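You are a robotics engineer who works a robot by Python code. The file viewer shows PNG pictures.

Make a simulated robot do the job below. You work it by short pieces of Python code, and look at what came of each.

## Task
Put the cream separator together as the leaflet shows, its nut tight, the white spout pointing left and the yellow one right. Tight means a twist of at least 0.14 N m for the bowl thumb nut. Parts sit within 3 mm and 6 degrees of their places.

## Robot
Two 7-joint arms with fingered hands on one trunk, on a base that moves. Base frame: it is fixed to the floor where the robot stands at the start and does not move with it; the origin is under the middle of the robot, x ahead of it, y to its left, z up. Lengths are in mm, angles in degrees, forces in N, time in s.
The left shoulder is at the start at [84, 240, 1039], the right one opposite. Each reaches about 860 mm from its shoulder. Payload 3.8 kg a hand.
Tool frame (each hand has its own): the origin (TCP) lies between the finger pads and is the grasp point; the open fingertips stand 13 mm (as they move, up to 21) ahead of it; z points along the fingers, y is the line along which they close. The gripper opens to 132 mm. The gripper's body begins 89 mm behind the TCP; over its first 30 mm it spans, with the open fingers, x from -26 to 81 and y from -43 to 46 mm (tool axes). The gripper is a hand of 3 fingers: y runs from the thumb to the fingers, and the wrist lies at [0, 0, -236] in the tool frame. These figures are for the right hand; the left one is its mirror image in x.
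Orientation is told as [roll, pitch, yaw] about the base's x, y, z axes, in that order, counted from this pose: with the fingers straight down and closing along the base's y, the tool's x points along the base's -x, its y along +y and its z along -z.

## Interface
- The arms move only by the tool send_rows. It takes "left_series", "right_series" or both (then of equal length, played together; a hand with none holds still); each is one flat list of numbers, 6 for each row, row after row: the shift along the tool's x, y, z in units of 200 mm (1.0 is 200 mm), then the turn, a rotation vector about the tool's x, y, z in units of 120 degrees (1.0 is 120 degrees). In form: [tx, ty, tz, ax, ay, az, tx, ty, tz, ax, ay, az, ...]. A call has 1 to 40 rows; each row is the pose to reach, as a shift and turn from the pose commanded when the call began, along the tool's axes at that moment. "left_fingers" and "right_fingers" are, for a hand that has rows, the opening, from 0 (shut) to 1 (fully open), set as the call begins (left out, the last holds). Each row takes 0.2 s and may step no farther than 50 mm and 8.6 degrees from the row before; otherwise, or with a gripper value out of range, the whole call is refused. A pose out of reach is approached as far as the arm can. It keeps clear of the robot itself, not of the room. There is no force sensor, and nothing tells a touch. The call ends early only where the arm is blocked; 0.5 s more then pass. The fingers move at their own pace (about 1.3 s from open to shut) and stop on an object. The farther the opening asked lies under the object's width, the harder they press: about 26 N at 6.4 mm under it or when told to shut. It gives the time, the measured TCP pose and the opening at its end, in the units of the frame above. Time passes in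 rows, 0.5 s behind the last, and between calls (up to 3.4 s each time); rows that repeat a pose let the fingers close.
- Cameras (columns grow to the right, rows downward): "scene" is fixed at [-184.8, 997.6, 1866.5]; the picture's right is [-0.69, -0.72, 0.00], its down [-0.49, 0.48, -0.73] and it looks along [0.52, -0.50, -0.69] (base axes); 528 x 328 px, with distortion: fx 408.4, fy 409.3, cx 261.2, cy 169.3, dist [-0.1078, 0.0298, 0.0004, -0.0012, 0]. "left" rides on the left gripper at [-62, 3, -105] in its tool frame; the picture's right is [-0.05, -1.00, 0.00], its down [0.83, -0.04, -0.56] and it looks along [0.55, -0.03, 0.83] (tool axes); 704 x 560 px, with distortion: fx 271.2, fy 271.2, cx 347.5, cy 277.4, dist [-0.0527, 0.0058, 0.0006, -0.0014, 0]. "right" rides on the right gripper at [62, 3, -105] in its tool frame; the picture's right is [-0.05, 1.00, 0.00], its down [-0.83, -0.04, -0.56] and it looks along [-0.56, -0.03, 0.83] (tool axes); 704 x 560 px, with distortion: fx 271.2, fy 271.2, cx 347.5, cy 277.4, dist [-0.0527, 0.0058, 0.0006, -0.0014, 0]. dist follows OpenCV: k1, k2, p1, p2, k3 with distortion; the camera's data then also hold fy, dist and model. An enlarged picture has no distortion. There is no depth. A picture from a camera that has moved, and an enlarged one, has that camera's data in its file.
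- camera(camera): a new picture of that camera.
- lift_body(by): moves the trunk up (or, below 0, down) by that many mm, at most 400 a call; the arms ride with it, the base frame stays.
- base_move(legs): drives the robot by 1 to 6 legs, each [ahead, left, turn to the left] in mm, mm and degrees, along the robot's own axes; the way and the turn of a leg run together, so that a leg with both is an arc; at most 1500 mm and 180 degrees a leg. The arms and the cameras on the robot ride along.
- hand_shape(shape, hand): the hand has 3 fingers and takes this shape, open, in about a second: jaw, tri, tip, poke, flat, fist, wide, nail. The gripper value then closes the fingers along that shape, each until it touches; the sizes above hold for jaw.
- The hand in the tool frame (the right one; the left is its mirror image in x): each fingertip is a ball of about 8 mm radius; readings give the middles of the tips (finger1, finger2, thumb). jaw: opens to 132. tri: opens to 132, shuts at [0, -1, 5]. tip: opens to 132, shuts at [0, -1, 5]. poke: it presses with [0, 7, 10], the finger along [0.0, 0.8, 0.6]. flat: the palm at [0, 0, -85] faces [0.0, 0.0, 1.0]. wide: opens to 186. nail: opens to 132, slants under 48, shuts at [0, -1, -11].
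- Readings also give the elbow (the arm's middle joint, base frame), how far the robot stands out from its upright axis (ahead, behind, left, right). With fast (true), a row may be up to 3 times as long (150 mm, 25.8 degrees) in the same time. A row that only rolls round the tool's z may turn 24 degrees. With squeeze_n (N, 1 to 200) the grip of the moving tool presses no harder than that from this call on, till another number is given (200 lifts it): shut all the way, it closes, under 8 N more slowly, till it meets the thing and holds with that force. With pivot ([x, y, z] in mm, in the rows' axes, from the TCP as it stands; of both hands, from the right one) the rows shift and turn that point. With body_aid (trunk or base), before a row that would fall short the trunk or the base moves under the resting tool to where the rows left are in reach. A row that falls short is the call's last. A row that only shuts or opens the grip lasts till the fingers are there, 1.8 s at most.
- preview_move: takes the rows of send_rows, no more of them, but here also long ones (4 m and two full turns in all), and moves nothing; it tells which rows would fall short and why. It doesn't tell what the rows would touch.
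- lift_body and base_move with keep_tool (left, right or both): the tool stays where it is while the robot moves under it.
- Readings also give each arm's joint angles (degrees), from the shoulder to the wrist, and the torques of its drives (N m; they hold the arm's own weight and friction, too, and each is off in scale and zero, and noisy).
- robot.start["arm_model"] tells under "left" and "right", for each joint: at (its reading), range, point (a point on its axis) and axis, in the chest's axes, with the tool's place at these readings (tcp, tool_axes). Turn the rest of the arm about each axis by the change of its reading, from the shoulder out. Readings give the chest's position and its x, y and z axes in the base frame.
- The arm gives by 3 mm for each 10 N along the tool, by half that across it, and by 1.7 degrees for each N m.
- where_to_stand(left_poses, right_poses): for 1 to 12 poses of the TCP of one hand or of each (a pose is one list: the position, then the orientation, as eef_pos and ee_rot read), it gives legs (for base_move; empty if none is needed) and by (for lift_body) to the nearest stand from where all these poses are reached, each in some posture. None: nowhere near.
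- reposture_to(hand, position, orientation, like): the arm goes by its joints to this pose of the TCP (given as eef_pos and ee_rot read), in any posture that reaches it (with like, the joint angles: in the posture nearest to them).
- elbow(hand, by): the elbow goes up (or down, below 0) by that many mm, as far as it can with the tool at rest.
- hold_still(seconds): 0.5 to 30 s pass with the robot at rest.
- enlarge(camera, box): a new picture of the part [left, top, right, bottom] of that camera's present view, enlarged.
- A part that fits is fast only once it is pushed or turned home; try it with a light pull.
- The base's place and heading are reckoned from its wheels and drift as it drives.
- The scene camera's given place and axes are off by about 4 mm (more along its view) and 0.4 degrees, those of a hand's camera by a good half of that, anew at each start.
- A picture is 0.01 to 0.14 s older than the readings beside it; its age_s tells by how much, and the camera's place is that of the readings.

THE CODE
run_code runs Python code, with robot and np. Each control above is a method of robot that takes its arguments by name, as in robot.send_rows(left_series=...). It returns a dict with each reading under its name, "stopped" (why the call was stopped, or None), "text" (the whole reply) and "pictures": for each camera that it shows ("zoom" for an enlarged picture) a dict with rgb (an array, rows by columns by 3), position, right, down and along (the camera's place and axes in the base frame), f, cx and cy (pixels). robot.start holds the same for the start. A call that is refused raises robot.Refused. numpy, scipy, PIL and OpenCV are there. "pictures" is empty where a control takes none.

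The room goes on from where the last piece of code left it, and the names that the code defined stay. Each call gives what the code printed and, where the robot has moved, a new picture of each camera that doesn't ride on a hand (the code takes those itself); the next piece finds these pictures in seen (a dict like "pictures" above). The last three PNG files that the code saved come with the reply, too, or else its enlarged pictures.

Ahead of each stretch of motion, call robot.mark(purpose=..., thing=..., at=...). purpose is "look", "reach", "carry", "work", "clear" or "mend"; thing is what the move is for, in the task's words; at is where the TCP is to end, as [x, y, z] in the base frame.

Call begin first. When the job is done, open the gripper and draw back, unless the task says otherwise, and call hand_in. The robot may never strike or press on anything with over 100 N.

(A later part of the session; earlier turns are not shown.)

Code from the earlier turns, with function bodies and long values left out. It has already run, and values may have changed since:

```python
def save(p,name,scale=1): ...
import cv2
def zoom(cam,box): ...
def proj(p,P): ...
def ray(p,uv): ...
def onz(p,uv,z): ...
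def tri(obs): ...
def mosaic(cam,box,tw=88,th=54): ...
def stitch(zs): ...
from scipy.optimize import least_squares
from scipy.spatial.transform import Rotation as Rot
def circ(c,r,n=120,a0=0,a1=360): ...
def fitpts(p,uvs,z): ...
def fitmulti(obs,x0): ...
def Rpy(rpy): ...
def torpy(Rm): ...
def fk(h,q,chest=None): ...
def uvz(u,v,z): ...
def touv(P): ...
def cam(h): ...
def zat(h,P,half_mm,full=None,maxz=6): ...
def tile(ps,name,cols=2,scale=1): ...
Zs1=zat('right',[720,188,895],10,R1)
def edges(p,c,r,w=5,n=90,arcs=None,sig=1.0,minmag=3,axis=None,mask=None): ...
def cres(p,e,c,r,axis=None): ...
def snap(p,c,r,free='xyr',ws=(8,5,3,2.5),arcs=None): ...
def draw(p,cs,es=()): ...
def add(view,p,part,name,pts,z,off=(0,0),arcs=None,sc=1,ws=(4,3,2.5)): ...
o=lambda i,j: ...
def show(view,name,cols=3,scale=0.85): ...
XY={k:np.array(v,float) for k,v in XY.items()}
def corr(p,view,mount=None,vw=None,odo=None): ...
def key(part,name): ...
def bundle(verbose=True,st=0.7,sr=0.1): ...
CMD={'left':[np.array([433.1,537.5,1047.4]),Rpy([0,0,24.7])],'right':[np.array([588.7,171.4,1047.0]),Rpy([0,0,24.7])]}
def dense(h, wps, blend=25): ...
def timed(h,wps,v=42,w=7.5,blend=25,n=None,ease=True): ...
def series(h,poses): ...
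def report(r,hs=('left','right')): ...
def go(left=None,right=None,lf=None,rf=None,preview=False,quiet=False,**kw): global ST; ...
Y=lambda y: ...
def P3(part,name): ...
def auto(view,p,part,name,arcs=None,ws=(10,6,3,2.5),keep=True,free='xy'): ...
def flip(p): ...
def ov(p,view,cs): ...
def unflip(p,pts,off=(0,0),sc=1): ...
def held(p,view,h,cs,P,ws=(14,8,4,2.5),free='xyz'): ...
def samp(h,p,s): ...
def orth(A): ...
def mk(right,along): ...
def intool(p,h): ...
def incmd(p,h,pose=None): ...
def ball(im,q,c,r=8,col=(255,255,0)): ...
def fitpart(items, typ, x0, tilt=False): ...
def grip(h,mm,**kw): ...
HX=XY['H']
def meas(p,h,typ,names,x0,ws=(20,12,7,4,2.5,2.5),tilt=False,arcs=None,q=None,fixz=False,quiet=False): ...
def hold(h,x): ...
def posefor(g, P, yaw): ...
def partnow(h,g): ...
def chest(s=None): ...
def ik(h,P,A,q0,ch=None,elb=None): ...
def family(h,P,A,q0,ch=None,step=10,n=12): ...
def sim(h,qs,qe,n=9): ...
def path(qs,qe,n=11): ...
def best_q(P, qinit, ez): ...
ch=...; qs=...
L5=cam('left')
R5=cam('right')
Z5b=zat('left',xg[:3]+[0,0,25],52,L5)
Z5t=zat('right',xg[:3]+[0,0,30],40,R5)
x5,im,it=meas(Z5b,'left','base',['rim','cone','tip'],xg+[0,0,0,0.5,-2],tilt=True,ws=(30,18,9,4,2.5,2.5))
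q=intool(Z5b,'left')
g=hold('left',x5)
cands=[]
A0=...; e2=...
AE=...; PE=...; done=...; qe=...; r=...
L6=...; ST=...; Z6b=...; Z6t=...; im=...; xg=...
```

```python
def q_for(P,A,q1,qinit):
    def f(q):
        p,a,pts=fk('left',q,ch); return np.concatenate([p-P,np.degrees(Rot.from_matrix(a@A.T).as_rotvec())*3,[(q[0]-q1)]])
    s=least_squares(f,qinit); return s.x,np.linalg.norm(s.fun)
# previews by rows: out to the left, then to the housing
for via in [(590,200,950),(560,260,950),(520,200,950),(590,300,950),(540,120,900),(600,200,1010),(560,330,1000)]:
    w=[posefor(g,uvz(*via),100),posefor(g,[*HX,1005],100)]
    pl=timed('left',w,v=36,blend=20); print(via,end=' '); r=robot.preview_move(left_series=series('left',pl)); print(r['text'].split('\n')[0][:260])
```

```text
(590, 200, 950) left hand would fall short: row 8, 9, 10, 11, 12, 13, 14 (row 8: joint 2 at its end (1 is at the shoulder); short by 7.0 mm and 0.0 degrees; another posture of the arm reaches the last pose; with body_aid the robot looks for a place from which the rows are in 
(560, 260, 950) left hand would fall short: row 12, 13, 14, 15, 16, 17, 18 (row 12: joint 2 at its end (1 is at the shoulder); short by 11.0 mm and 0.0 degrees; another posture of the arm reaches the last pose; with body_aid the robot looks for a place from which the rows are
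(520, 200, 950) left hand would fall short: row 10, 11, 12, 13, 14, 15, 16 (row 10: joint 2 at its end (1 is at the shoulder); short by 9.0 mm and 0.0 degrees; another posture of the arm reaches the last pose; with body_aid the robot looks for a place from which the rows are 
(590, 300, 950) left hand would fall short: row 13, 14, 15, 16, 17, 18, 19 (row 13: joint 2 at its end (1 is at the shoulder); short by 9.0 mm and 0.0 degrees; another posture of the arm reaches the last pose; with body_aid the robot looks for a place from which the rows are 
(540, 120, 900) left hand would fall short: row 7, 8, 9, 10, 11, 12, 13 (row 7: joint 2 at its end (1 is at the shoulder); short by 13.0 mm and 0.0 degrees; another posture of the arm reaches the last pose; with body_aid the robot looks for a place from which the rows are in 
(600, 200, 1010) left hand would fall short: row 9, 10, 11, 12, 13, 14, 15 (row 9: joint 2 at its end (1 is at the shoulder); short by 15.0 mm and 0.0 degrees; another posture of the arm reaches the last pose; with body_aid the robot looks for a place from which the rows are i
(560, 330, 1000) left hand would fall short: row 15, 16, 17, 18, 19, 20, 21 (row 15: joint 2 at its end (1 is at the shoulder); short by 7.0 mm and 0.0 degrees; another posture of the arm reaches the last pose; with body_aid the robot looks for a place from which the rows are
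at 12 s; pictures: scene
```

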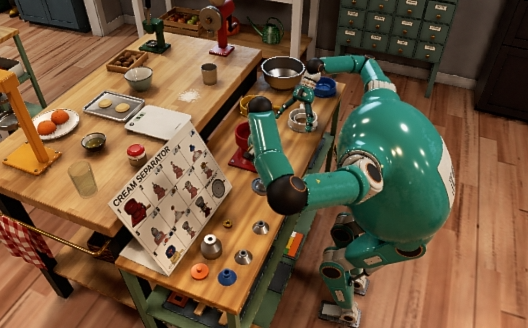

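```python
done=False
for E,q1 in [((600,185,950),90),((600,200,950),60),((600,190,950),35),((595,170,950),10)]:
    PE,AE=posefor(g,uvz(*E),100)
    qe,e2=q_for(PE,AE,q1,np.array([q1,110,55-q1,120,-55,98,42.]))
    pp=path(qs,qe,9); tl=max(np.degrees(np.arccos((a@g[1])[2])) for p,a,pts in pp)
    print(E,qe.round(),round(e2,1),round(tl),'elbow',touv(pp[-1][2][3]).round())
    if e2>1 or tl>14 or qe[5]>112 or qe[1]>140: continue
    robot.mark(purpose='mend',thing='bowl base',at=[float(v) for v in PE])
    try:
        r=robot.reposture_to(hand='left',position=[float(v) for v in PE],orientation=[float(v) for v in torpy(AE)],like=[float(v) for v in qe]); done=True; print('went'); break
    except robot.Refused as e: print(e)
if done:
    ST=r; CMD['left']=[PE,AE]; report(r)
    L6=cam('left'); xg=partnow('left',g); Z6b=zat('left',xg[:3]+[0,0,25],52,L6); Z6t=zat('right',xg[:3]+[0,0,30],40,R5)
    x6,im,it=meas(Z6b,'left','base',['rim','cone','tip'],xg,tilt=True,ws=(30,18,9,4,2.5,2.5))
    tile([im,flip(Z6t)],'a.png',scale=1.35)
```

```text
(600, 185, 950) [ 90.  94. -26. 117. -58. 113.  44.] 0.0 9 elbow [ 456.  409. 1106.]
(600, 200, 950) [ 73.  83.   0. 117. -62. 125.  48.] 15.3 9 elbow [ 476.  405. 1042.]
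(600, 190, 950) [ 33. 146.   0. 113. -30.  77.   7.] 2.5 7 elbow [ 356.  308. 1298.]
(595, 170, 950) [ 10. 124.  40. 114. -47.  92.  30.] 0.0 7 elbow [ 398.  380. 1211.]
went
left pos [ 483.2  400.6 1002.2] rot [5.0, 6.8, 100.5] meas-cmd [ 0.6  0.2 -0.1] [-0.07, 0.21, 0.19] w 0.1 tips [[-12.5, -0.4, 3.0], [12.3, 11.4, 6.0], [0.8, -5.9, 2.4]] 
   q [11.2, 124.9, 38.6, 113.8, -46.2, 91.8, 29.9] tq [6.56, 6.78, 6.36, -1.73, 0.14, 0.23, -0.08] elbow [209.9, 508.2, 1215.1]
right pos [689.2  -6.2 876.1] rot [-0.2, -39.8, 101.1] meas-cmd [0.2 2.3 1.1] [-0.17, -0.19, -0.03] w 131.7 tips [[11.5, 74.6, 4.7], [-11.2, 74.2, 5.4], [0.5, -74.9, 4.4]] 
   q [38.1, 81.7, 2.4, 136.7, 102.8, -66.6, -109.5] tq [5.96, 9.46, 5.73, 0.28, 0.12, 0.62, 0.06] elbow [653.2, -439.8, 982.3]
t 14.4 stopped None chest [308.2, 6.4, 1049.2]
base ['rim', 'cone', 'tip'] at [474.83, 397.51, 949.96, 0.24, -0.63] inliers 175 / 182 in tool [-4.69, 3.84, 52.69]
at 14 s; pictures: scene, a.png
```

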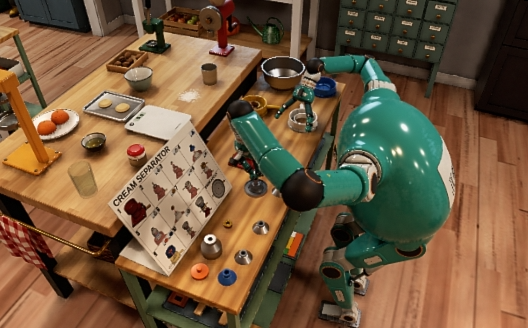

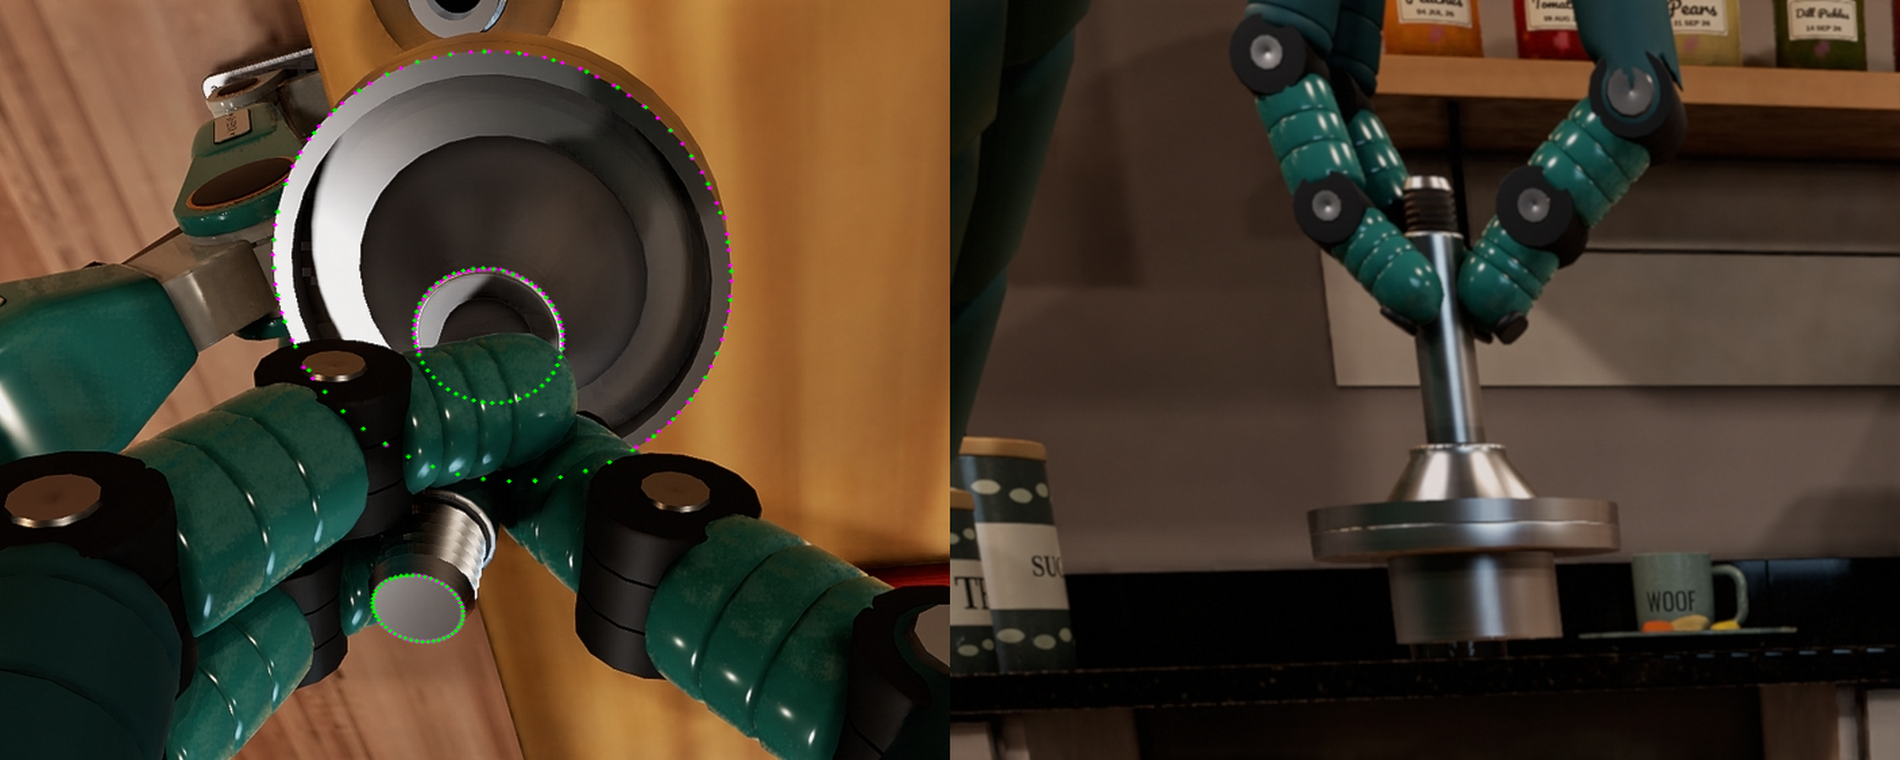

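```python
g=hold('left',x6); qs=np.array(ST['left_joint angles']); ch=chest()
done=False; cands=[]
for E,q1 in [((612,115,950),130),((600,150,945),125),((600,170,940),115),((600,185,935),100),((600,190,930),85)]:
    PE,AE=posefor(g,uvz(*E),100)
    qe,e2=q_for(PE,AE,q1,np.array([q1,92,60-q1,120,-55,102,45.]))
    pp=path(qs,qe,9); tl=max(np.degrees(np.arccos((a@g[1])[2])) for p,a,pts in pp)
    print(E,qe.round(),round(e2,1),round(tl),'elbow',touv(pp[-1][2][3]).round(),'zmin',round(min(p[2] for p,a,pts in pp)))
    if e2>1 or tl>14 or qe[5]>112 or qe[1]>140: continue
    robot.mark(purpose='mend',thing='bowl base',at=[float(v) for v in PE])
    try:
        r=robot.reposture_to(hand='left',position=[float(v) for v in PE],orientation=[float(v) for v in torpy(AE)],like=[float(v) for v in qe]); done=True; print('went'); break
    except robot.Refused as e: print(e)
if done:
    ST=r; CMD['left']=[PE,AE]; report(r,['left'])
    pl=timed('left',[posefor(g,[*HX,1005],100)],v=36); go(pl,preview=True)
```

```text
(612, 115, 950) [130.  90. -71. 119. -54.  99.  48.] 0.0 11 elbow [ 485.  377. 1166.] zmin 990
it found no way there; nothing moved
(600, 150, 945) [125.  96. -67. 121. -55. 101.  44.] 0.0 7 elbow [ 454.  396. 1157.] zmin 990
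it found no way there; nothing moved
(600, 170, 940) [115.  99. -58. 120. -56. 103.  41.] 0.0 5 elbow [ 443.  404. 1145.] zmin 989
it found no way there; nothing moved
(600, 185, 935) [100.  99. -42. 119. -57. 106.  40.] 0.0 4 elbow [ 439.  410. 1129.] zmin 986
it found no way there; nothing moved
(600, 190, 930) [ 85.  95. -25. 119. -59. 110.  42.] 0.0 3 elbow [ 447.  413. 1103.] zmin 982
it found no way there; nothing moved
at 14 s; pictures: scene
```

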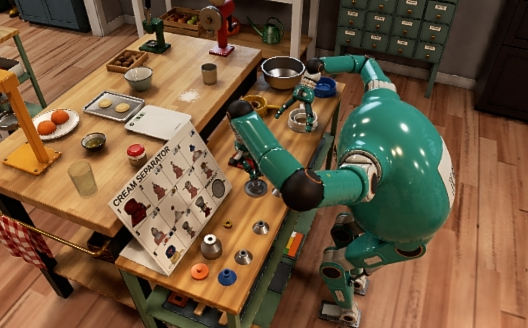

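```python
done=False
for E,q1 in [((620,60,960),135),((620,60,960),120),((630,20,970),135),((640,-30,985),138),((640,-30,985),150),((620,-60,990),145)]:
    PE,AE=posefor(g,uvz(*E),100)
    qe,e2=q_for(PE,AE,q1,np.array([q1,70,65-q1,115,-55,102,55.]))
    pp=path(qs,qe,9); tl=max(np.degrees(np.arccos((a@g[1])[2])) for p,a,pts in pp); T=np.array([touv(p+a@g[0]) for p,a,pts in pp])
    print(E,qe.round(),round(e2,1),round(tl),'elbow',touv(pp[-1][2][3]).round(),'umax',T[:,0].max().round(),'vmax',T[:,1].max().round(),'zmin',T[:,2].min().round())
    if e2>1 or tl>28 or qe[5]>112 or qe[1]>140 or T[:,0].max()>690: continue
    robot.mark(purpose='mend',thing='bowl base',at=[float(v) for v in PE])
    try:
        r=robot.reposture_to(hand='left',position=[float(v) for v in PE],orientation=[float(v) for v in torpy(AE)],like=[float(v) for v in qe]); done=True; print('went'); break
    except robot.Refused as e: print(e)
if done:
    ST=r; CMD['left']=[PE,AE]; report(r,['left'])
    pl=timed('left',[posefor(g,[*HX,1005],100)],v=36); go(pl,preview=True)
```

```text
(620, 60, 960) [135.  80. -74. 116. -54.  97.  55.] 0.0 15 elbow [ 524.  341. 1182.] umax 621.0 vmax 189.0 zmin 943.0
it found no way there; nothing moved
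(620, 60, 960) [120.  76. -54. 116. -57. 105.  61.] 0.0 14 elbow [ 547.  339. 1141.] umax 620.0 vmax 193.0 zmin 942.0
it found no way there; nothing moved
(630, 20, 970) [135.  72. -72. 112. -54.  98.  60.] 0.0 19 elbow [ 554.  309. 1185.] umax 633.0 vmax 186.0 zmin 947.0
it found no way there; nothing moved
(640, -30, 985) [138.  63. -72. 105. -54.  98.  63.] 0.0 23 elbow [ 580.  265. 1198.] umax 648.0 vmax 186.0 zmin 950.0
it found no way there; nothing moved
(640, -30, 985) [150.  65. -89. 105. -48.  90.  57.] 0.0 26 elbow [ 555.  263. 1238.] umax 647.0 vmax 183.0 zmin 950.0
it found no way there; nothing moved
(620, -60, 990) [145.  60. -79. 106. -50.  93.  65.] 0.0 26 elbow [ 575.  245. 1225.] umax 643.0 vmax 182.0 zmin 950.0
it found no way there; nothing moved
at 14 s; pictures: scene
```

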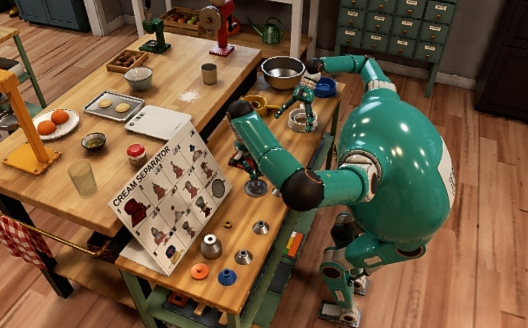

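```python
def lower(P,A,qinit,zs):
    global A0; A0=A; q=np.array(qinit,float)
    for ez in zs:
        q,e=best_q(P,q,ez)
        if ez%20==0: print('   ',ez,q.round().astype(int).tolist(),round(e,1),touv(fk('left',q,ch)[2][3]).round())
for E in [(595,215,935),(590,235,935),(580,255,935),(570,290,935)]:
    PE,AE=posefor(g,uvz(*E),100); print(E); lower(PE,AE,[50,125,-5,115,-45,90,20],range(1220,1058,-2))
```

```text
(595, 215, 935)
    1220 [32, 126, 11, 114, -46, 90, 20] 0.0 [ 371.  383. 1220.]
    1200 [27, 121, 19, 113, -49, 93, 23] 0.0 [ 379.  394. 1200.]
    1180 [13, 117, 36, 113, -52, 97, 26] 0.0 [ 387.  402. 1180.]
    1160 [-26, 115, 77, 111, -56, 101, 29] 0.0 [ 395.  408. 1160.]
    1140 [-78, 116, 131, 112, -62, 105, 31] 0.0 [ 404.  411. 1140.]
    1120 [-100, 119, 155, 113, -64, 109, 33] 0.0 [ 413.  413. 1120.]
    1100 [-107, 123, 165, 114, -67, 113, 36] 0.0 [ 422.  412. 1100.]
    1080 [-111, 128, 172, 114, -68, 118, 37] 0.0 [ 432.  408. 1080.]
    1060 [-112, 132, 176, 114, -70, 122, 39] 0.0 [ 443.  403. 1060.]
(590, 235, 935)
    1220 [42, 126, -1, 114, -47, 90, 16] 0.0 [ 358.  386. 1220.]
    1200 [41, 121, 3, 114, -49, 94, 19] 0.0 [ 364.  397. 1200.]
    1180 [38, 117, 10, 114, -52, 98, 22] 0.0 [ 372.  407. 1180.]
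    1160 [16, 113, 35, 112, -55, 101, 25] 0.0 [ 380.  413. 1160.]
    1140 [-100, 113, 152, 113, -63, 106, 28] 0.0 [ 388.  417. 1140.]
    1120 [-117, 117, 171, 114, -65, 110, 30] 0.0 [ 397.  419. 1120.]
    1100 [-120, 122, 177, 114, -67, 114, 32] 0.0 [ 407.  418. 1100.]
    1080 [-120, 126, 180, 114, -69, 118, 34] 0.0 [ 417.  415. 1080.]
    1060 [-119, 130, 183, 114, -71, 123, 36] 0.0 [ 428.  411. 1060.]
(580, 255, 935)
    1220 [53, 127, -13, 115, -47, 91, 12] 0.0 [ 340.  388. 1220.]
    1200 [57, 123, -14, 115, -50, 94, 16] 0.0 [ 346.  401. 1200.]
    1180 [65, 118, -18, 116, -52, 98, 19] 0.0 [ 353.  411. 1180.]
    1160 [86, 114, -36, 117, -55, 102, 22] 0.0 [ 361.  419. 1160.]
    1140 [173, 113, -122, 118, -62, 106, 25] 0.0 [ 370.  424. 1140.]
    1120 [211, 116, -157, 116, -65, 110, 27] 0.0 [ 378.  425. 1120.]
    1100 [221, 120, -164, 115, -67, 114, 29] 0.0 [ 387.  425. 1100.]
    1080 [226, 125, -166, 115, -69, 119, 30] 0.0 [ 398.  423. 1080.]
    1060 [230, 129, -167, 115, -70, 123, 32] 0.0 [ 409.  418. 1060.]
(570, 290, 935)
    1220 [64, 129, -27, 114, -48, 92, 6] 0.0 [ 319.  390. 1220.]
    1200 [72, 125, -31, 114, -51, 95, 9] 0.0 [ 323.  402. 1200.]
    1180 [84, 122, -40, 115, -54, 99, 12] 0.0 [ 329.  413. 1180.]
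    1160 [103, 119, -56, 116, -57, 103, 15] 0.0 [ 336.  421. 1160.]
    1140 [136, 117, -86, 116, -60, 107, 17] 0.0 [ 344.  427. 1140.]
    1120 [170, 118, -117, 116, -64, 111, 20] 0.0 [ 352.  430. 1120.]
    1100 [193, 121, -137, 115, -67, 115, 22] 0.0 [ 361.  431. 1100.]
    1080 [206, 124, -147, 114, -69, 120, 24] 0.0 [ 372.  430. 1080.]
    1060 [214, 128, -152, 114, -72, 124, 25] 0.0 [ 383.  427. 1060.]
at 14 s; pictures: none, as the robot has not moved
```

```python
PE,AE=posefor(g,uvz(577,270,935),100)
qe,e2=q_for(PE,AE,150,np.array([150,116,-100,116,-60,107,20.]))
pp=path(qs,qe,9); tl=max(np.degrees(np.arccos((a@g[1])[2])) for p,a,pts in pp); T=np.array([touv(p+a@g[0]) for p,a,pts in pp]); print(qe,e2,tl,T.round())
robot.mark(purpose='mend',thing='bowl base',at=[float(v) for v in PE])
try:
    r=robot.reposture_to(hand='left',position=[float(v) for v in PE],orientation=[float(v) for v in torpy(AE)],like=[float(v) for v in qe]); ST=r; CMD['left']=[PE,AE]; report(r,['left'])
    pl=timed('left',[posefor(g,[*HX,1005],100)],v=36); go(pl,preview=True)
except robot.Refused as e: print(e)
```

```text
[150.  114.6 -99.2 117.4 -60.7 106.5  21.6] 1.5153976631012822e-11 4.425142295537131 [[595. 169. 950.]
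 [596. 204. 957.]
 [594. 233. 960.]
 [590. 254. 960.]
 [586. 267. 955.]
 [583. 274. 949.]
 [580. 275. 943.]
 [579. 272. 938.]
 [577. 270. 935.]]
left pos [426.4 484.4 987. ] rot [5.4, 6.9, 100.5] meas-cmd [ 0.7 -0.1 -0.3] [0.0, -0.05, 0.18] w 0.0 tips [[-12.5, -0.4, 3.0], [12.3, 11.4, 6.0], [0.8, -5.9, 2.4]] 
   q [131.2, 114.6, -80.4, 117.3, -58.9, 105.4, 21.2] tq [4.94, -1.54, 6.91, -0.28, 0.25, 0.26, -0.12] elbow [154.1, 533.4, 1144.3]
t 19.3 stopped None chest [309.1, 6.8, 1048.3]
14 rows: every row is in reach
left fingertips at the last pose, as now bent (base frame): [[732.0, 203.0, 1054.0], [726.0, 177.0, 1054.0], [740.0, 192.0, 1054.0]]
at 19 s; pictures: scene
```

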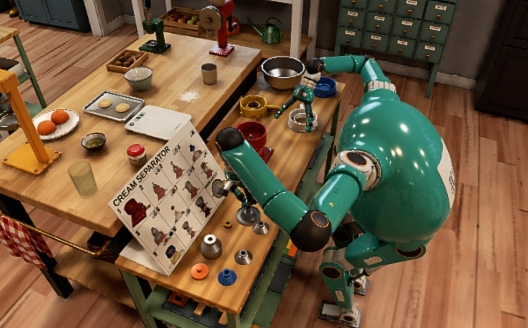

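```python
robot.mark(purpose='carry',thing='bowl base',at=[float(v) for v in pl[-1][0]])
r=go(pl)
L7=cam('left'); R7=cam('right'); xg=partnow('left',g); Z7b=zat('left',xg[:3]+[0,0,25],52,L7); Z7t=zat('right',xg[:3]+[0,0,-25],20,R7)
x7,im,it=meas(Z7b,'left','base',['rim','cone','tip'],xg,tilt=True,ws=(20,12,7,4,2.5,2.5))
Z7h=zat('left',P3('H','rim'),66,L7)
xh,im2,ith=meas(Z7h,'left','H',['rim','in'],P3('H','rim'),ws=(14,8,5,3,2.5))
tile([im,im2,L7,flip(Z7t)],'a.png',scale=1.35)
```

```text
left pos [ 734.2  189.8 1057.2] rot [5.4, 6.9, 100.5] meas-cmd [-0.4 -1.7 -0.1] [0.0, -0.05, 0.18] w 0.0 tips [[-12.5, -0.4, 3.0], [12.3, 11.4, 6.0], [0.8, -5.9, 2.4]] 
   q [143.7, 39.9, -79.7, 67.7, -57.5, 102.1, 49.5] tq [16.58, 3.75, 6.72, -0.12, 0.15, 0.03, -0.08] elbow [507.6, 372.9, 1208.4]
t 22.7 stopped None chest [308.8, 7.4, 1046.7]
base ['rim', 'cone', 'tip'] at [726.72, 188.81, 1004.95, 0.37, -0.9] inliers 176 / 179 in tool [-5.03, 3.3, 52.65]
H ['rim', 'in'] at [726.24, 187.96, 919.66] inliers 86 / 112 in tool [-14.51, -4.12, 137.09]
at 23 s; pictures: scene, a.png
```

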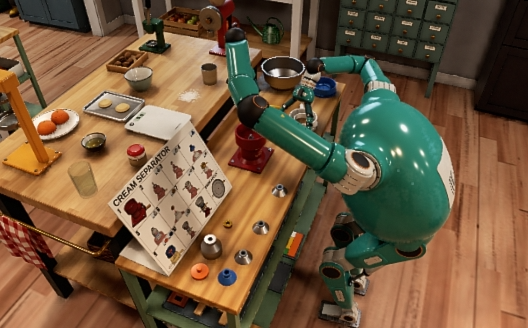

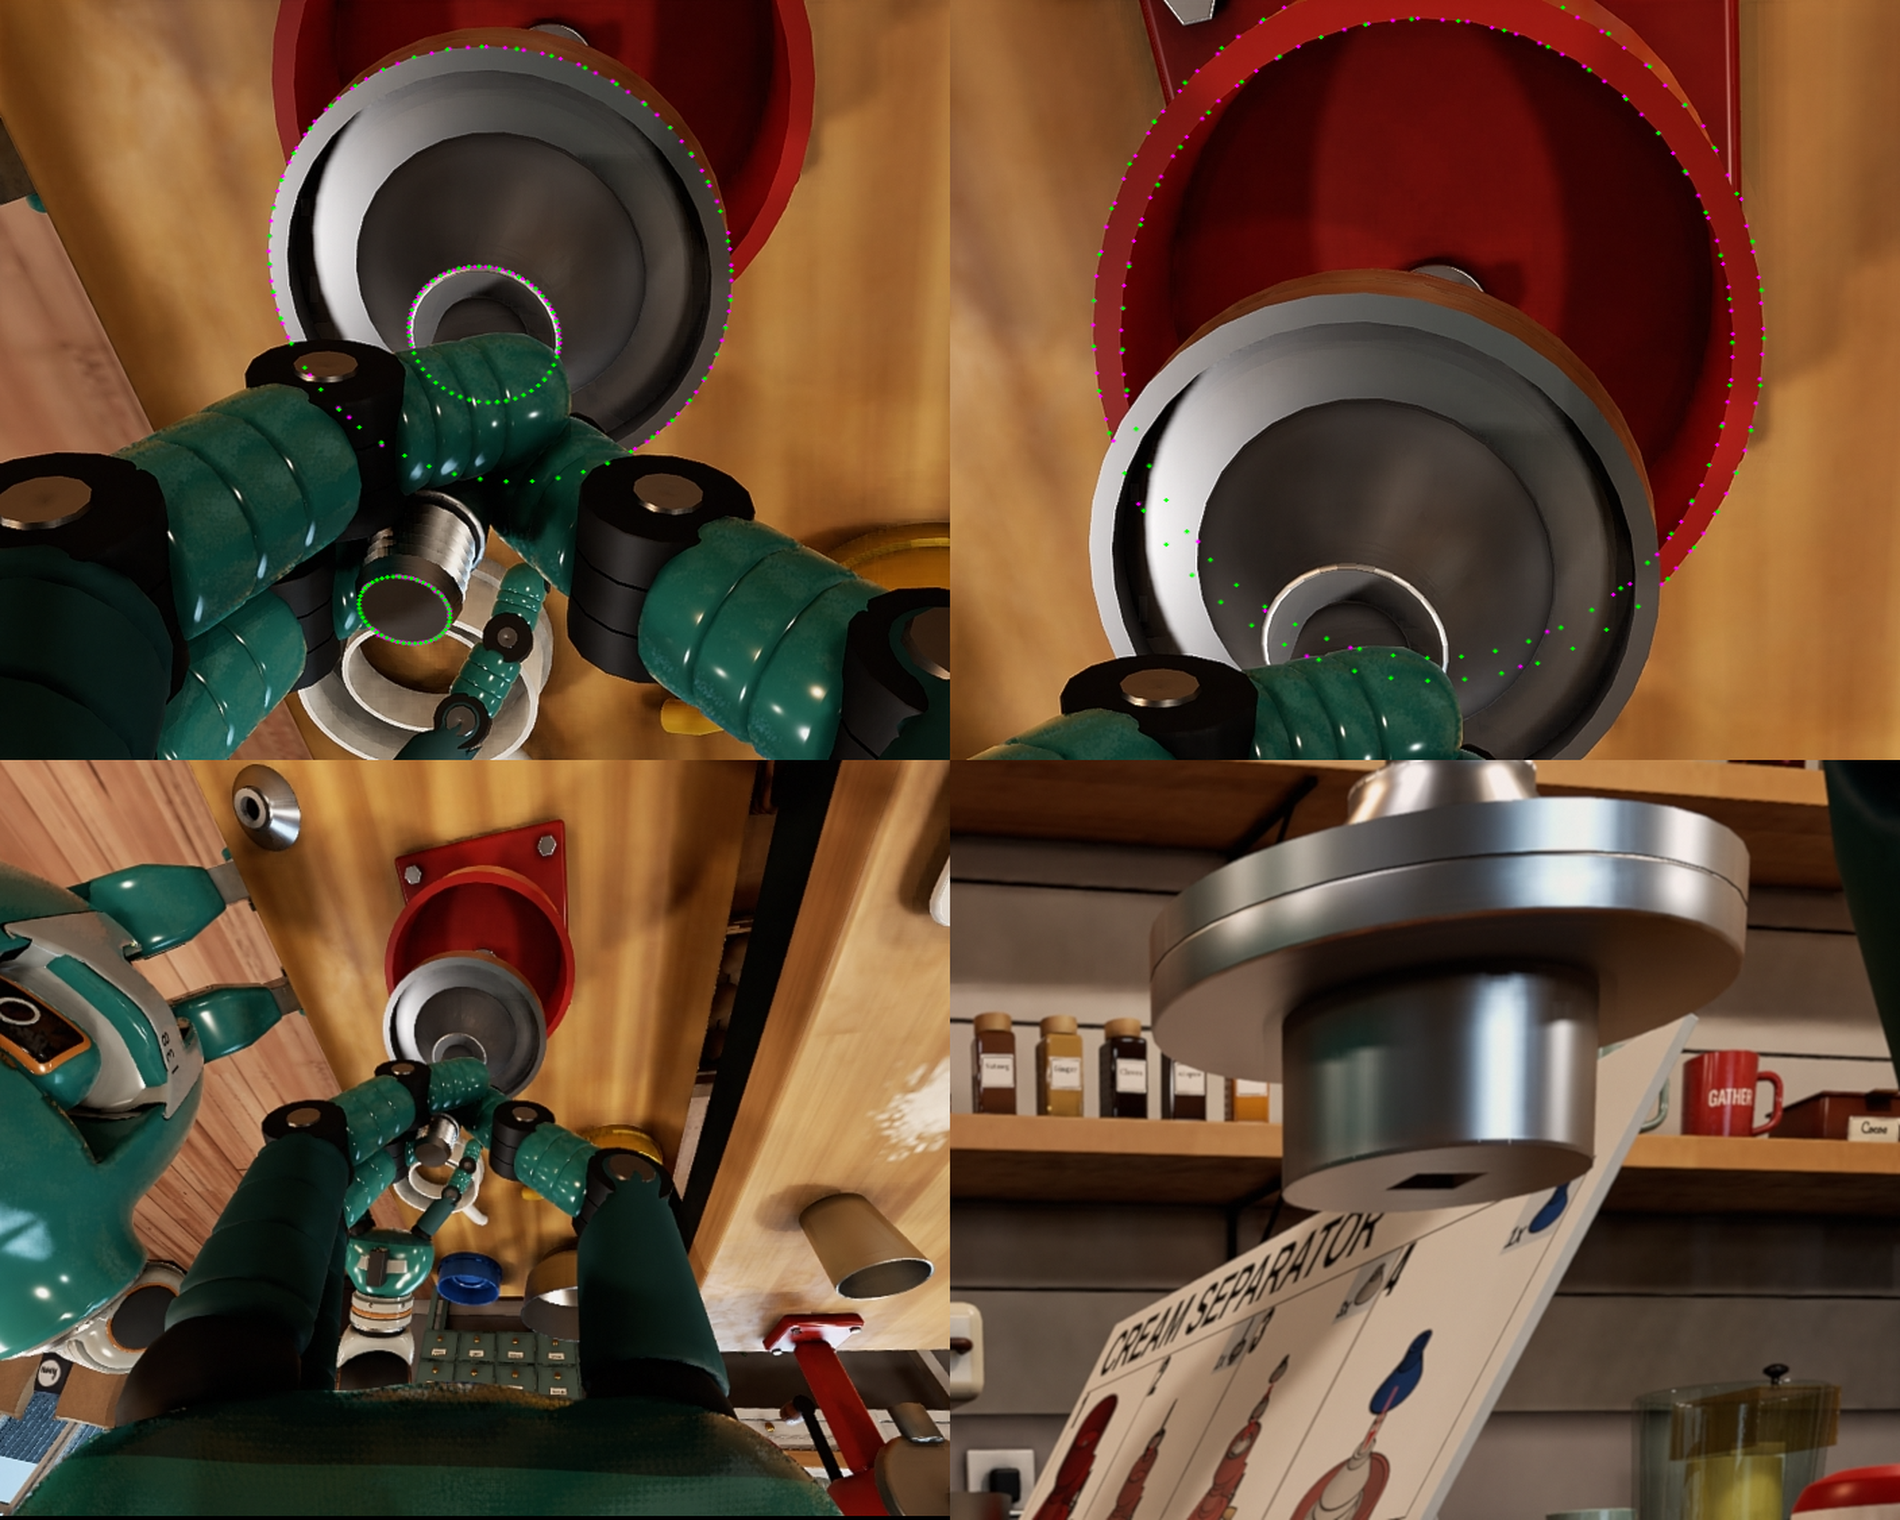

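```python
def crop(p,box,s):
    x0,y0,x1,y1=box; q=dict(p); q.pop('_g',None)
    q['rgb']=cv2.resize(p['rgb'][y0:y1,x0:x1],None,fx=s,fy=s,interpolation=cv2.INTER_CUBIC)
    q['f']=p['f']*s; q['cx']=(p['cx']-x0+0.5)*s-0.5; q['cy']=(p['cy']-y0+0.5)*s-0.5; return q
def gam(im,g=0.6): return (255*(np.asarray(im)/255.)**g).astype(np.uint8)
c7=crop(Z7t,(285,210,395,290),8); cs=crop(Zs1,(280,270,390,350),8)
tile([gam(c7['rgb']),gam(cs['rgb'])],'a.png')
```

```text
at 23 s; pictures: a.png
```

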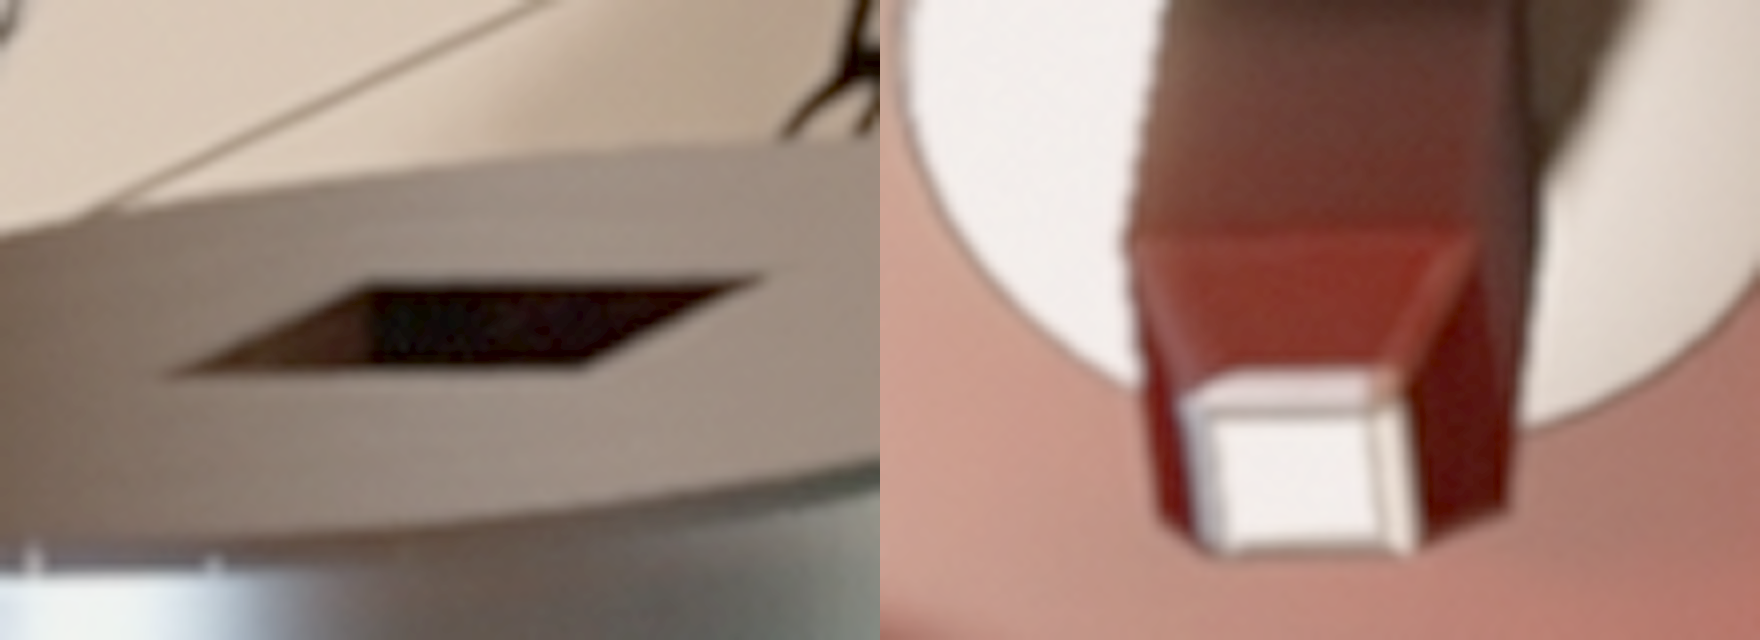

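```python
def fitsq(q,pts,c,a0,s0,freez=False):
    pts=np.array(pts,float)
    def corners(x): 
        an=np.radians(x[0]+45+90*np.arange(4)); return np.c_[x[2]+x[1]/2**.5*np.cos(an),x[3]+x[1]/2**.5*np.sin(an),np.full(4,c[2])]
    def f(x):
        uv=proj(q,corners(x)); return np.concatenate([uv[np.argmin(np.linalg.norm(uv-p,axis=1))]-p for p in pts])
    P=onz(q,pts,c[2]).mean(0)
    best=min((least_squares(f,[a,s0,P[0],P[1]]) for a in range(0,90,15)),key=lambda s:s.cost); return best.x,np.abs(best.fun).max()
print('socket',fitsq(corr(c7,'R2'),[(155,378),(368,283),(778,271),(588,372)],[0,0,974.1],0,9))
print('tip',fitsq(corr(cs,'R1'),np.array([(1212,415),(1372,410),(1385,545),(1225,551)])-[880,0],[0,0,902],0,4))
print('shoulder',fitsq(corr(cs,'R1'),np.array([(1125,243),(1490,230),(1512,513),(1158,520)])-[880,0],[0,0,896],0,8))
for z in (898,901,904): print(z,onz(corr(cs,'R1'),[(1299-880,480)],z))
# hub bottom centre seen from the right camera, against the housing rim in the same picture
print(onz(corr(c7,'R2'),[(472,326)],974.1), x7)
```

```text
socket (array([ 21. ,  10.2, 726.9, 190.5]), np.float64(10.872006454133953))
tip (array([113.3,   4. , 723. , 187.7]), np.float64(4.19588568038921))
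shoulder (array([ 23. ,   8.9, 724.4, 188.2]), np.float64(4.82314100756696))
898 [[726.1 188.3 898. ]]
901 [[723.7 187.9 901. ]]
904 [[721.4 187.4 904. ]]
[[727.  190.4 974.1]] [ 726.7  188.8 1005.     0.4   -0.9]
at 23 s; pictures: none, as the robot has not moved
```

```python
g=hold('left',x7); HC=xh[:2].copy()
w=[posefor(g,[*HC,934],102.5)]
robot.mark(purpose='carry',thing='bowl base',at=[float(v) for v in w[0][0]-[0,0,22]])
r=go(timed('left',w,v=30))
def check_base():
    global L8,x8,xh8,ith,itb,Z8h,Z8b
    L8=cam('left'); xg=partnow('left',g); Z8b=zat('left',xg[:3]+[0,0,25],52,L8)
    x8,im,itb=meas(Z8b,'left','base',['rim','cone','tip'],xg,tilt=True,ws=(14,10,7,4,2.5,2.5))
    Z8h=zat('left',P3('H','rim'),66,L8)
    xh8,im2,ith=meas(Z8h,'left','H',['rim','in'],[*HC,919.6],ws=(14,8,5,3,2.5))
    a=np.array([np.radians(x8[4]),-np.radians(x8[3]),1]); b=x8[:3]-30.9*a
    print('hub bottom - housing axis',np.round(b-xh8,2).tolist())
    Z8t=zat('right',[*HC,950],62,R7); tile([im,im2,flip(Z8t)],'a.png',cols=3,scale=0.9)
check_base()
```

```text
left pos [735.6 191.2 985.8] rot [6.5, 7.2, 102.9] meas-cmd [ 0.8 -0.2 -0.4] [-0.12, 0.06, -0.01] w 0.0 tips [[-11.9, -1.1, 2.6], [12.3, 11.4, 6.0], [0.8, -5.9, 2.4]] 
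   q [137.2, 41.6, -81.3, 75.6, -60.3, 94.5, 53.5] tq [16.05, 3.12, 7.14, -0.11, 0.13, 0.0, -0.14] elbow [511.2, 394.8, 1174.9]
t 24.1 stopped None chest [308.8, 7.4, 1046.8]
base ['rim', 'cone', 'tip'] at [725.52, 189.06, 934.25, 1.08, 0.73] inliers 184 / 187 in tool [-6.23, 3.8, 52.3]
H ['rim', 'in'] at [724.56, 187.54, 919.12] inliers 102 / 127 in tool [-6.83, 3.37, 67.52]
hub bottom - housing axis [0.56, 2.11, -15.77]
at 24 s; pictures: scene, a.png
```

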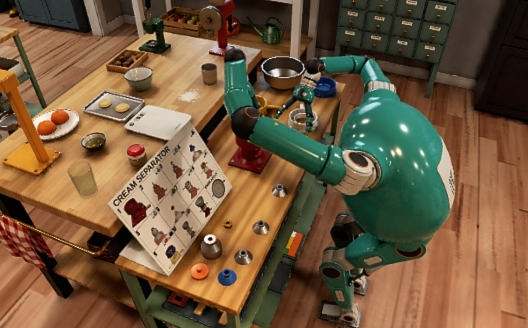

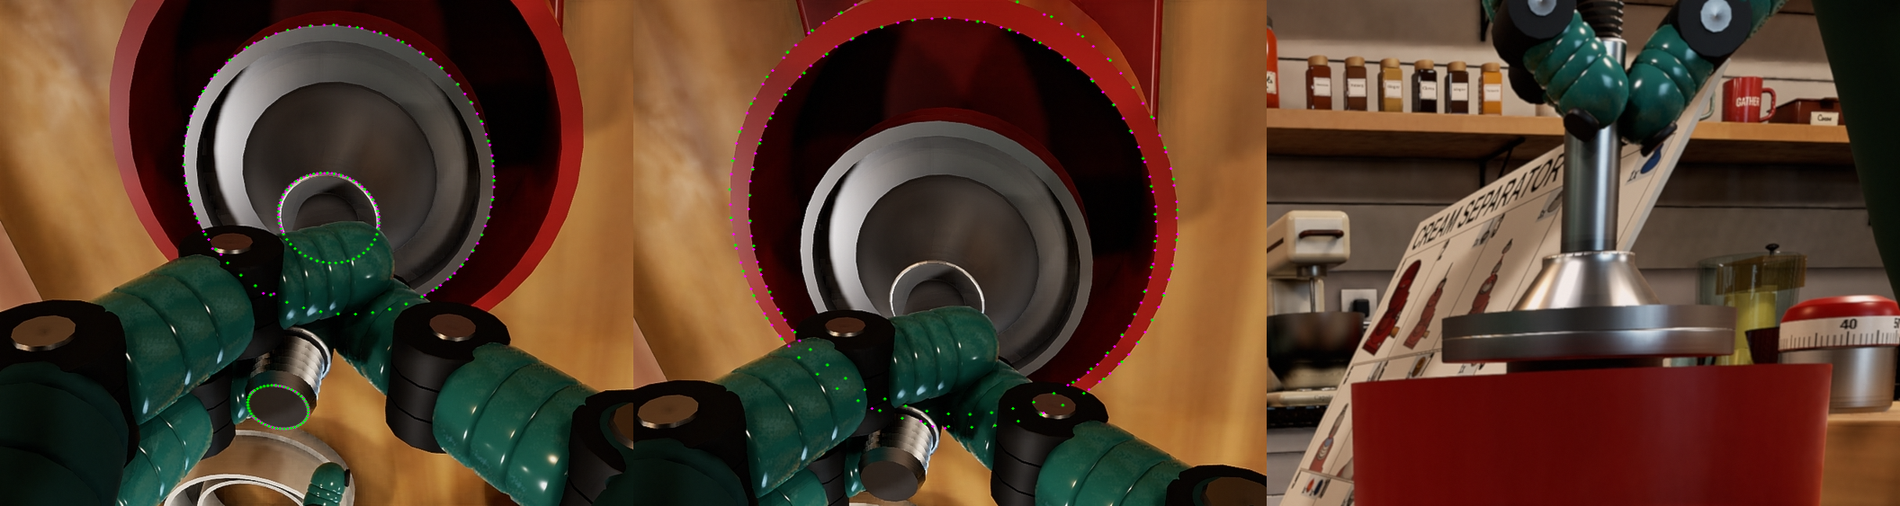

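```python
g=hold('left',x8); HC=xh8[:2].copy()
r=go([posefor(g,[*HC,z],102.5) for z in (932,929,925,921)])
check_base()
```

```text
left pos [733.2 189.6 972.7] rot [5.9, 8.0, 102.9] meas-cmd [-0.  -1.3 -0.3] [0.3, 0.03, -0.03] w 0.0 tips [[-11.9, -1.1, 2.6], [12.3, 9.9, 5.9], [0.8, -5.9, 2.4]] 
   q [135.4, 42.6, -81.9, 78.6, -61.0, 91.3, 54.0] tq [15.96, 2.98, 7.46, -0.19, 0.17, 0.02, -0.08] elbow [509.0, 402.7, 1173.0]
t 25.3 stopped None chest [307.5, 7.4, 1049.7]
base ['rim', 'cone', 'tip'] at [724.55, 187.59, 921.0, 0.04, -0.04] inliers 183 / 187 in tool [-6.28, 3.8, 52.3]
H ['rim', 'in'] at [724.55, 187.38, 919.98] inliers 102 / 134 in tool [-6.23, 3.73, 53.34]
hub bottom - housing axis [0.02, 0.23, -29.88]
at 25 s; pictures: scene, a.png
```

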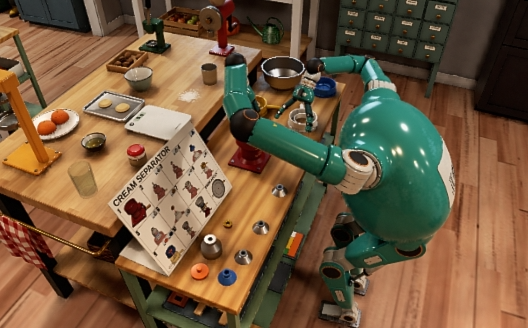

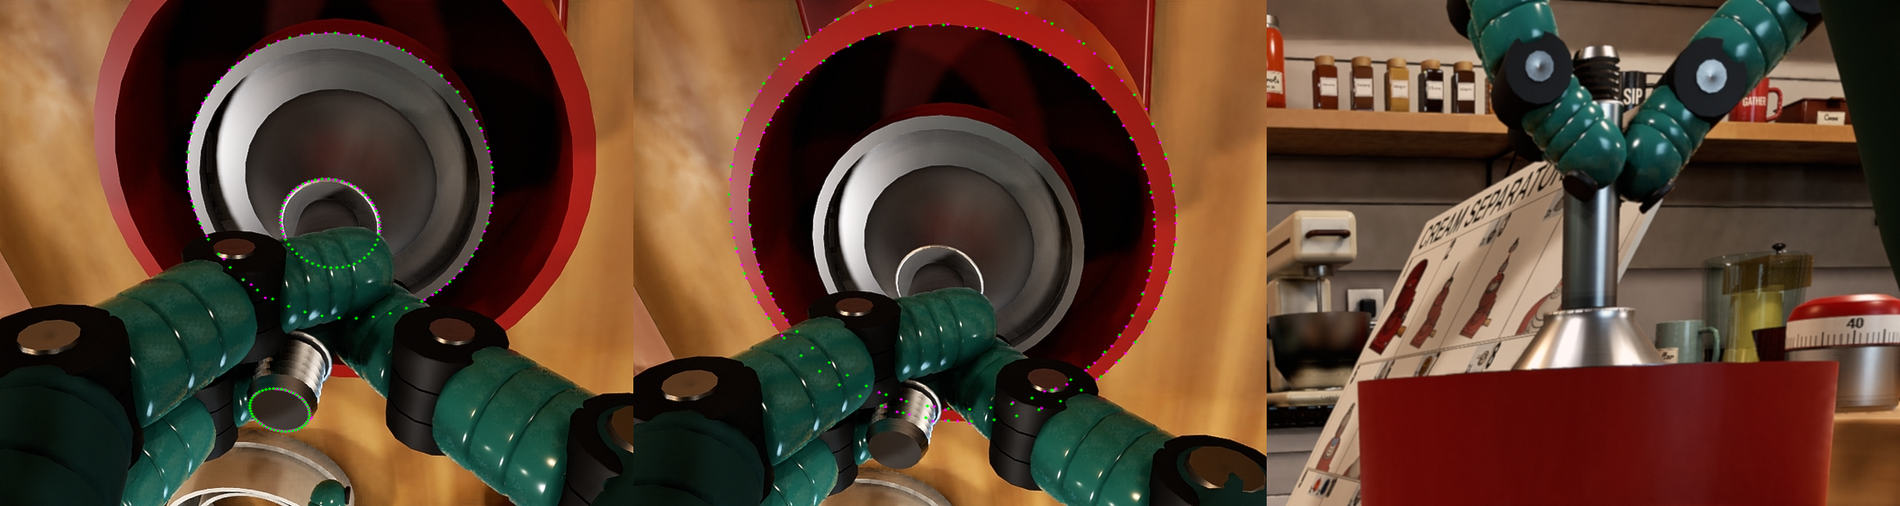

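```python
r=go([posefor(g,[*HC,z],102.5) for z in (917,913.5,911.3)])
check_base()
```

```text
left pos [733.6 190.3 964.3] rot [5.9, 8.1, 103.0] meas-cmd [ 0.4 -0.6  1. ] [0.21, 0.01, 0.07] w 0.0 tips [[-12.3, -1.1, 1.4], [12.3, 9.9, 5.9], [0.8, -5.9, 2.4]] 
   q [134.7, 42.8, -82.1, 79.4, -61.5, 90.5, 54.3] tq [13.89, 1.93, 5.98, 0.3, 0.03, -0.01, -0.19] elbow [509.1, 404.3, 1167.7]
t 26.1 stopped None chest [307.2, 7.3, 1049.8]
base ['rim', 'cone', 'tip'] at [724.61, 187.31, 911.47, -0.34, -0.1] inliers 184 / 188 in tool [-5.97, 3.81, 52.17]
H ['rim', 'in'] at [725.12, 187.14, 917.34] inliers 101 / 133 in tool [-4.85, 3.95, 46.38]
hub bottom - housing axis [-0.46, -0.02, -36.78]
at 26 s; pictures: scene, a.png
```

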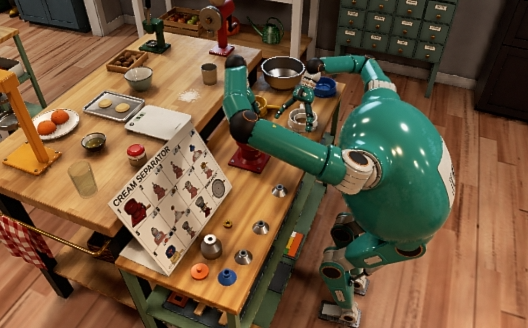

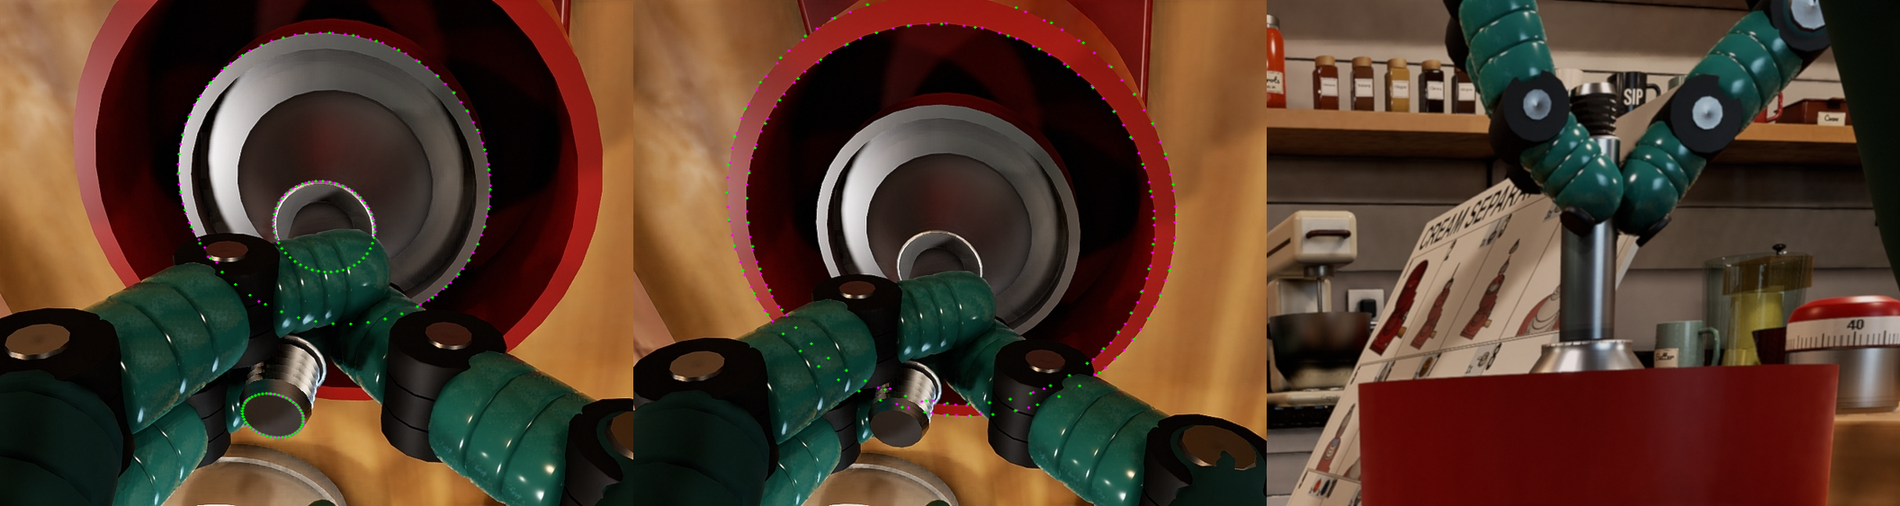

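```python
robot.mark(purpose='clear',thing='bowl base',at=[float(v) for v in CMD['left'][0]+[0,0,45]])
r=grip('left',42,quiet=True)
def tcp_for(xy,z,yaw,yo=3.8,xo=0.4):
    A=Y(yaw); return np.array([xy[0],xy[1],z])-A@np.array([xo,yo,0]),A
P0,Acur=CMD['left']
Pg,Ag=tcp_for(XY['A'],806.8,100)
w=[(P0+[0,0,50],Acur),(uvz(600,-15,985),Y(100)),(Pg+[0,0,70],Ag),(Pg+[0,0,16],Ag)]
pl=timed('left',w,v=42,blend=28); r=go(pl,preview=True)
print(np.array([touv(p[0]) for p in pl]).round())
Zq=zat('right',[*HC,960],62,R7); tile([flip(Zq),cam('left')],'a.png')
```

```text
12 rows: every row is in reach
left fingertips at the last pose, as now bent (base frame): [[492.0, 247.0, 818.0], [496.0, 223.0, 818.0], [553.0, 245.0, 819.0]]
[[ 747. -124.  978.]
 [ 741. -119. 1006.]
 [ 711.  -97. 1006.]
 [ 681.  -75. 1001.]
 [ 652.  -53.  995.]
 [ 622.  -31.  989.]
 [ 598.  -13.  969.]
 [ 589.   -5.  934.]
 [ 581.    2.  897.]
 [ 576.    6.  860.]
 [ 576.    7.  835.]
 [ 576.    7.  823.]]
at 27 s; pictures: scene, a.png
```

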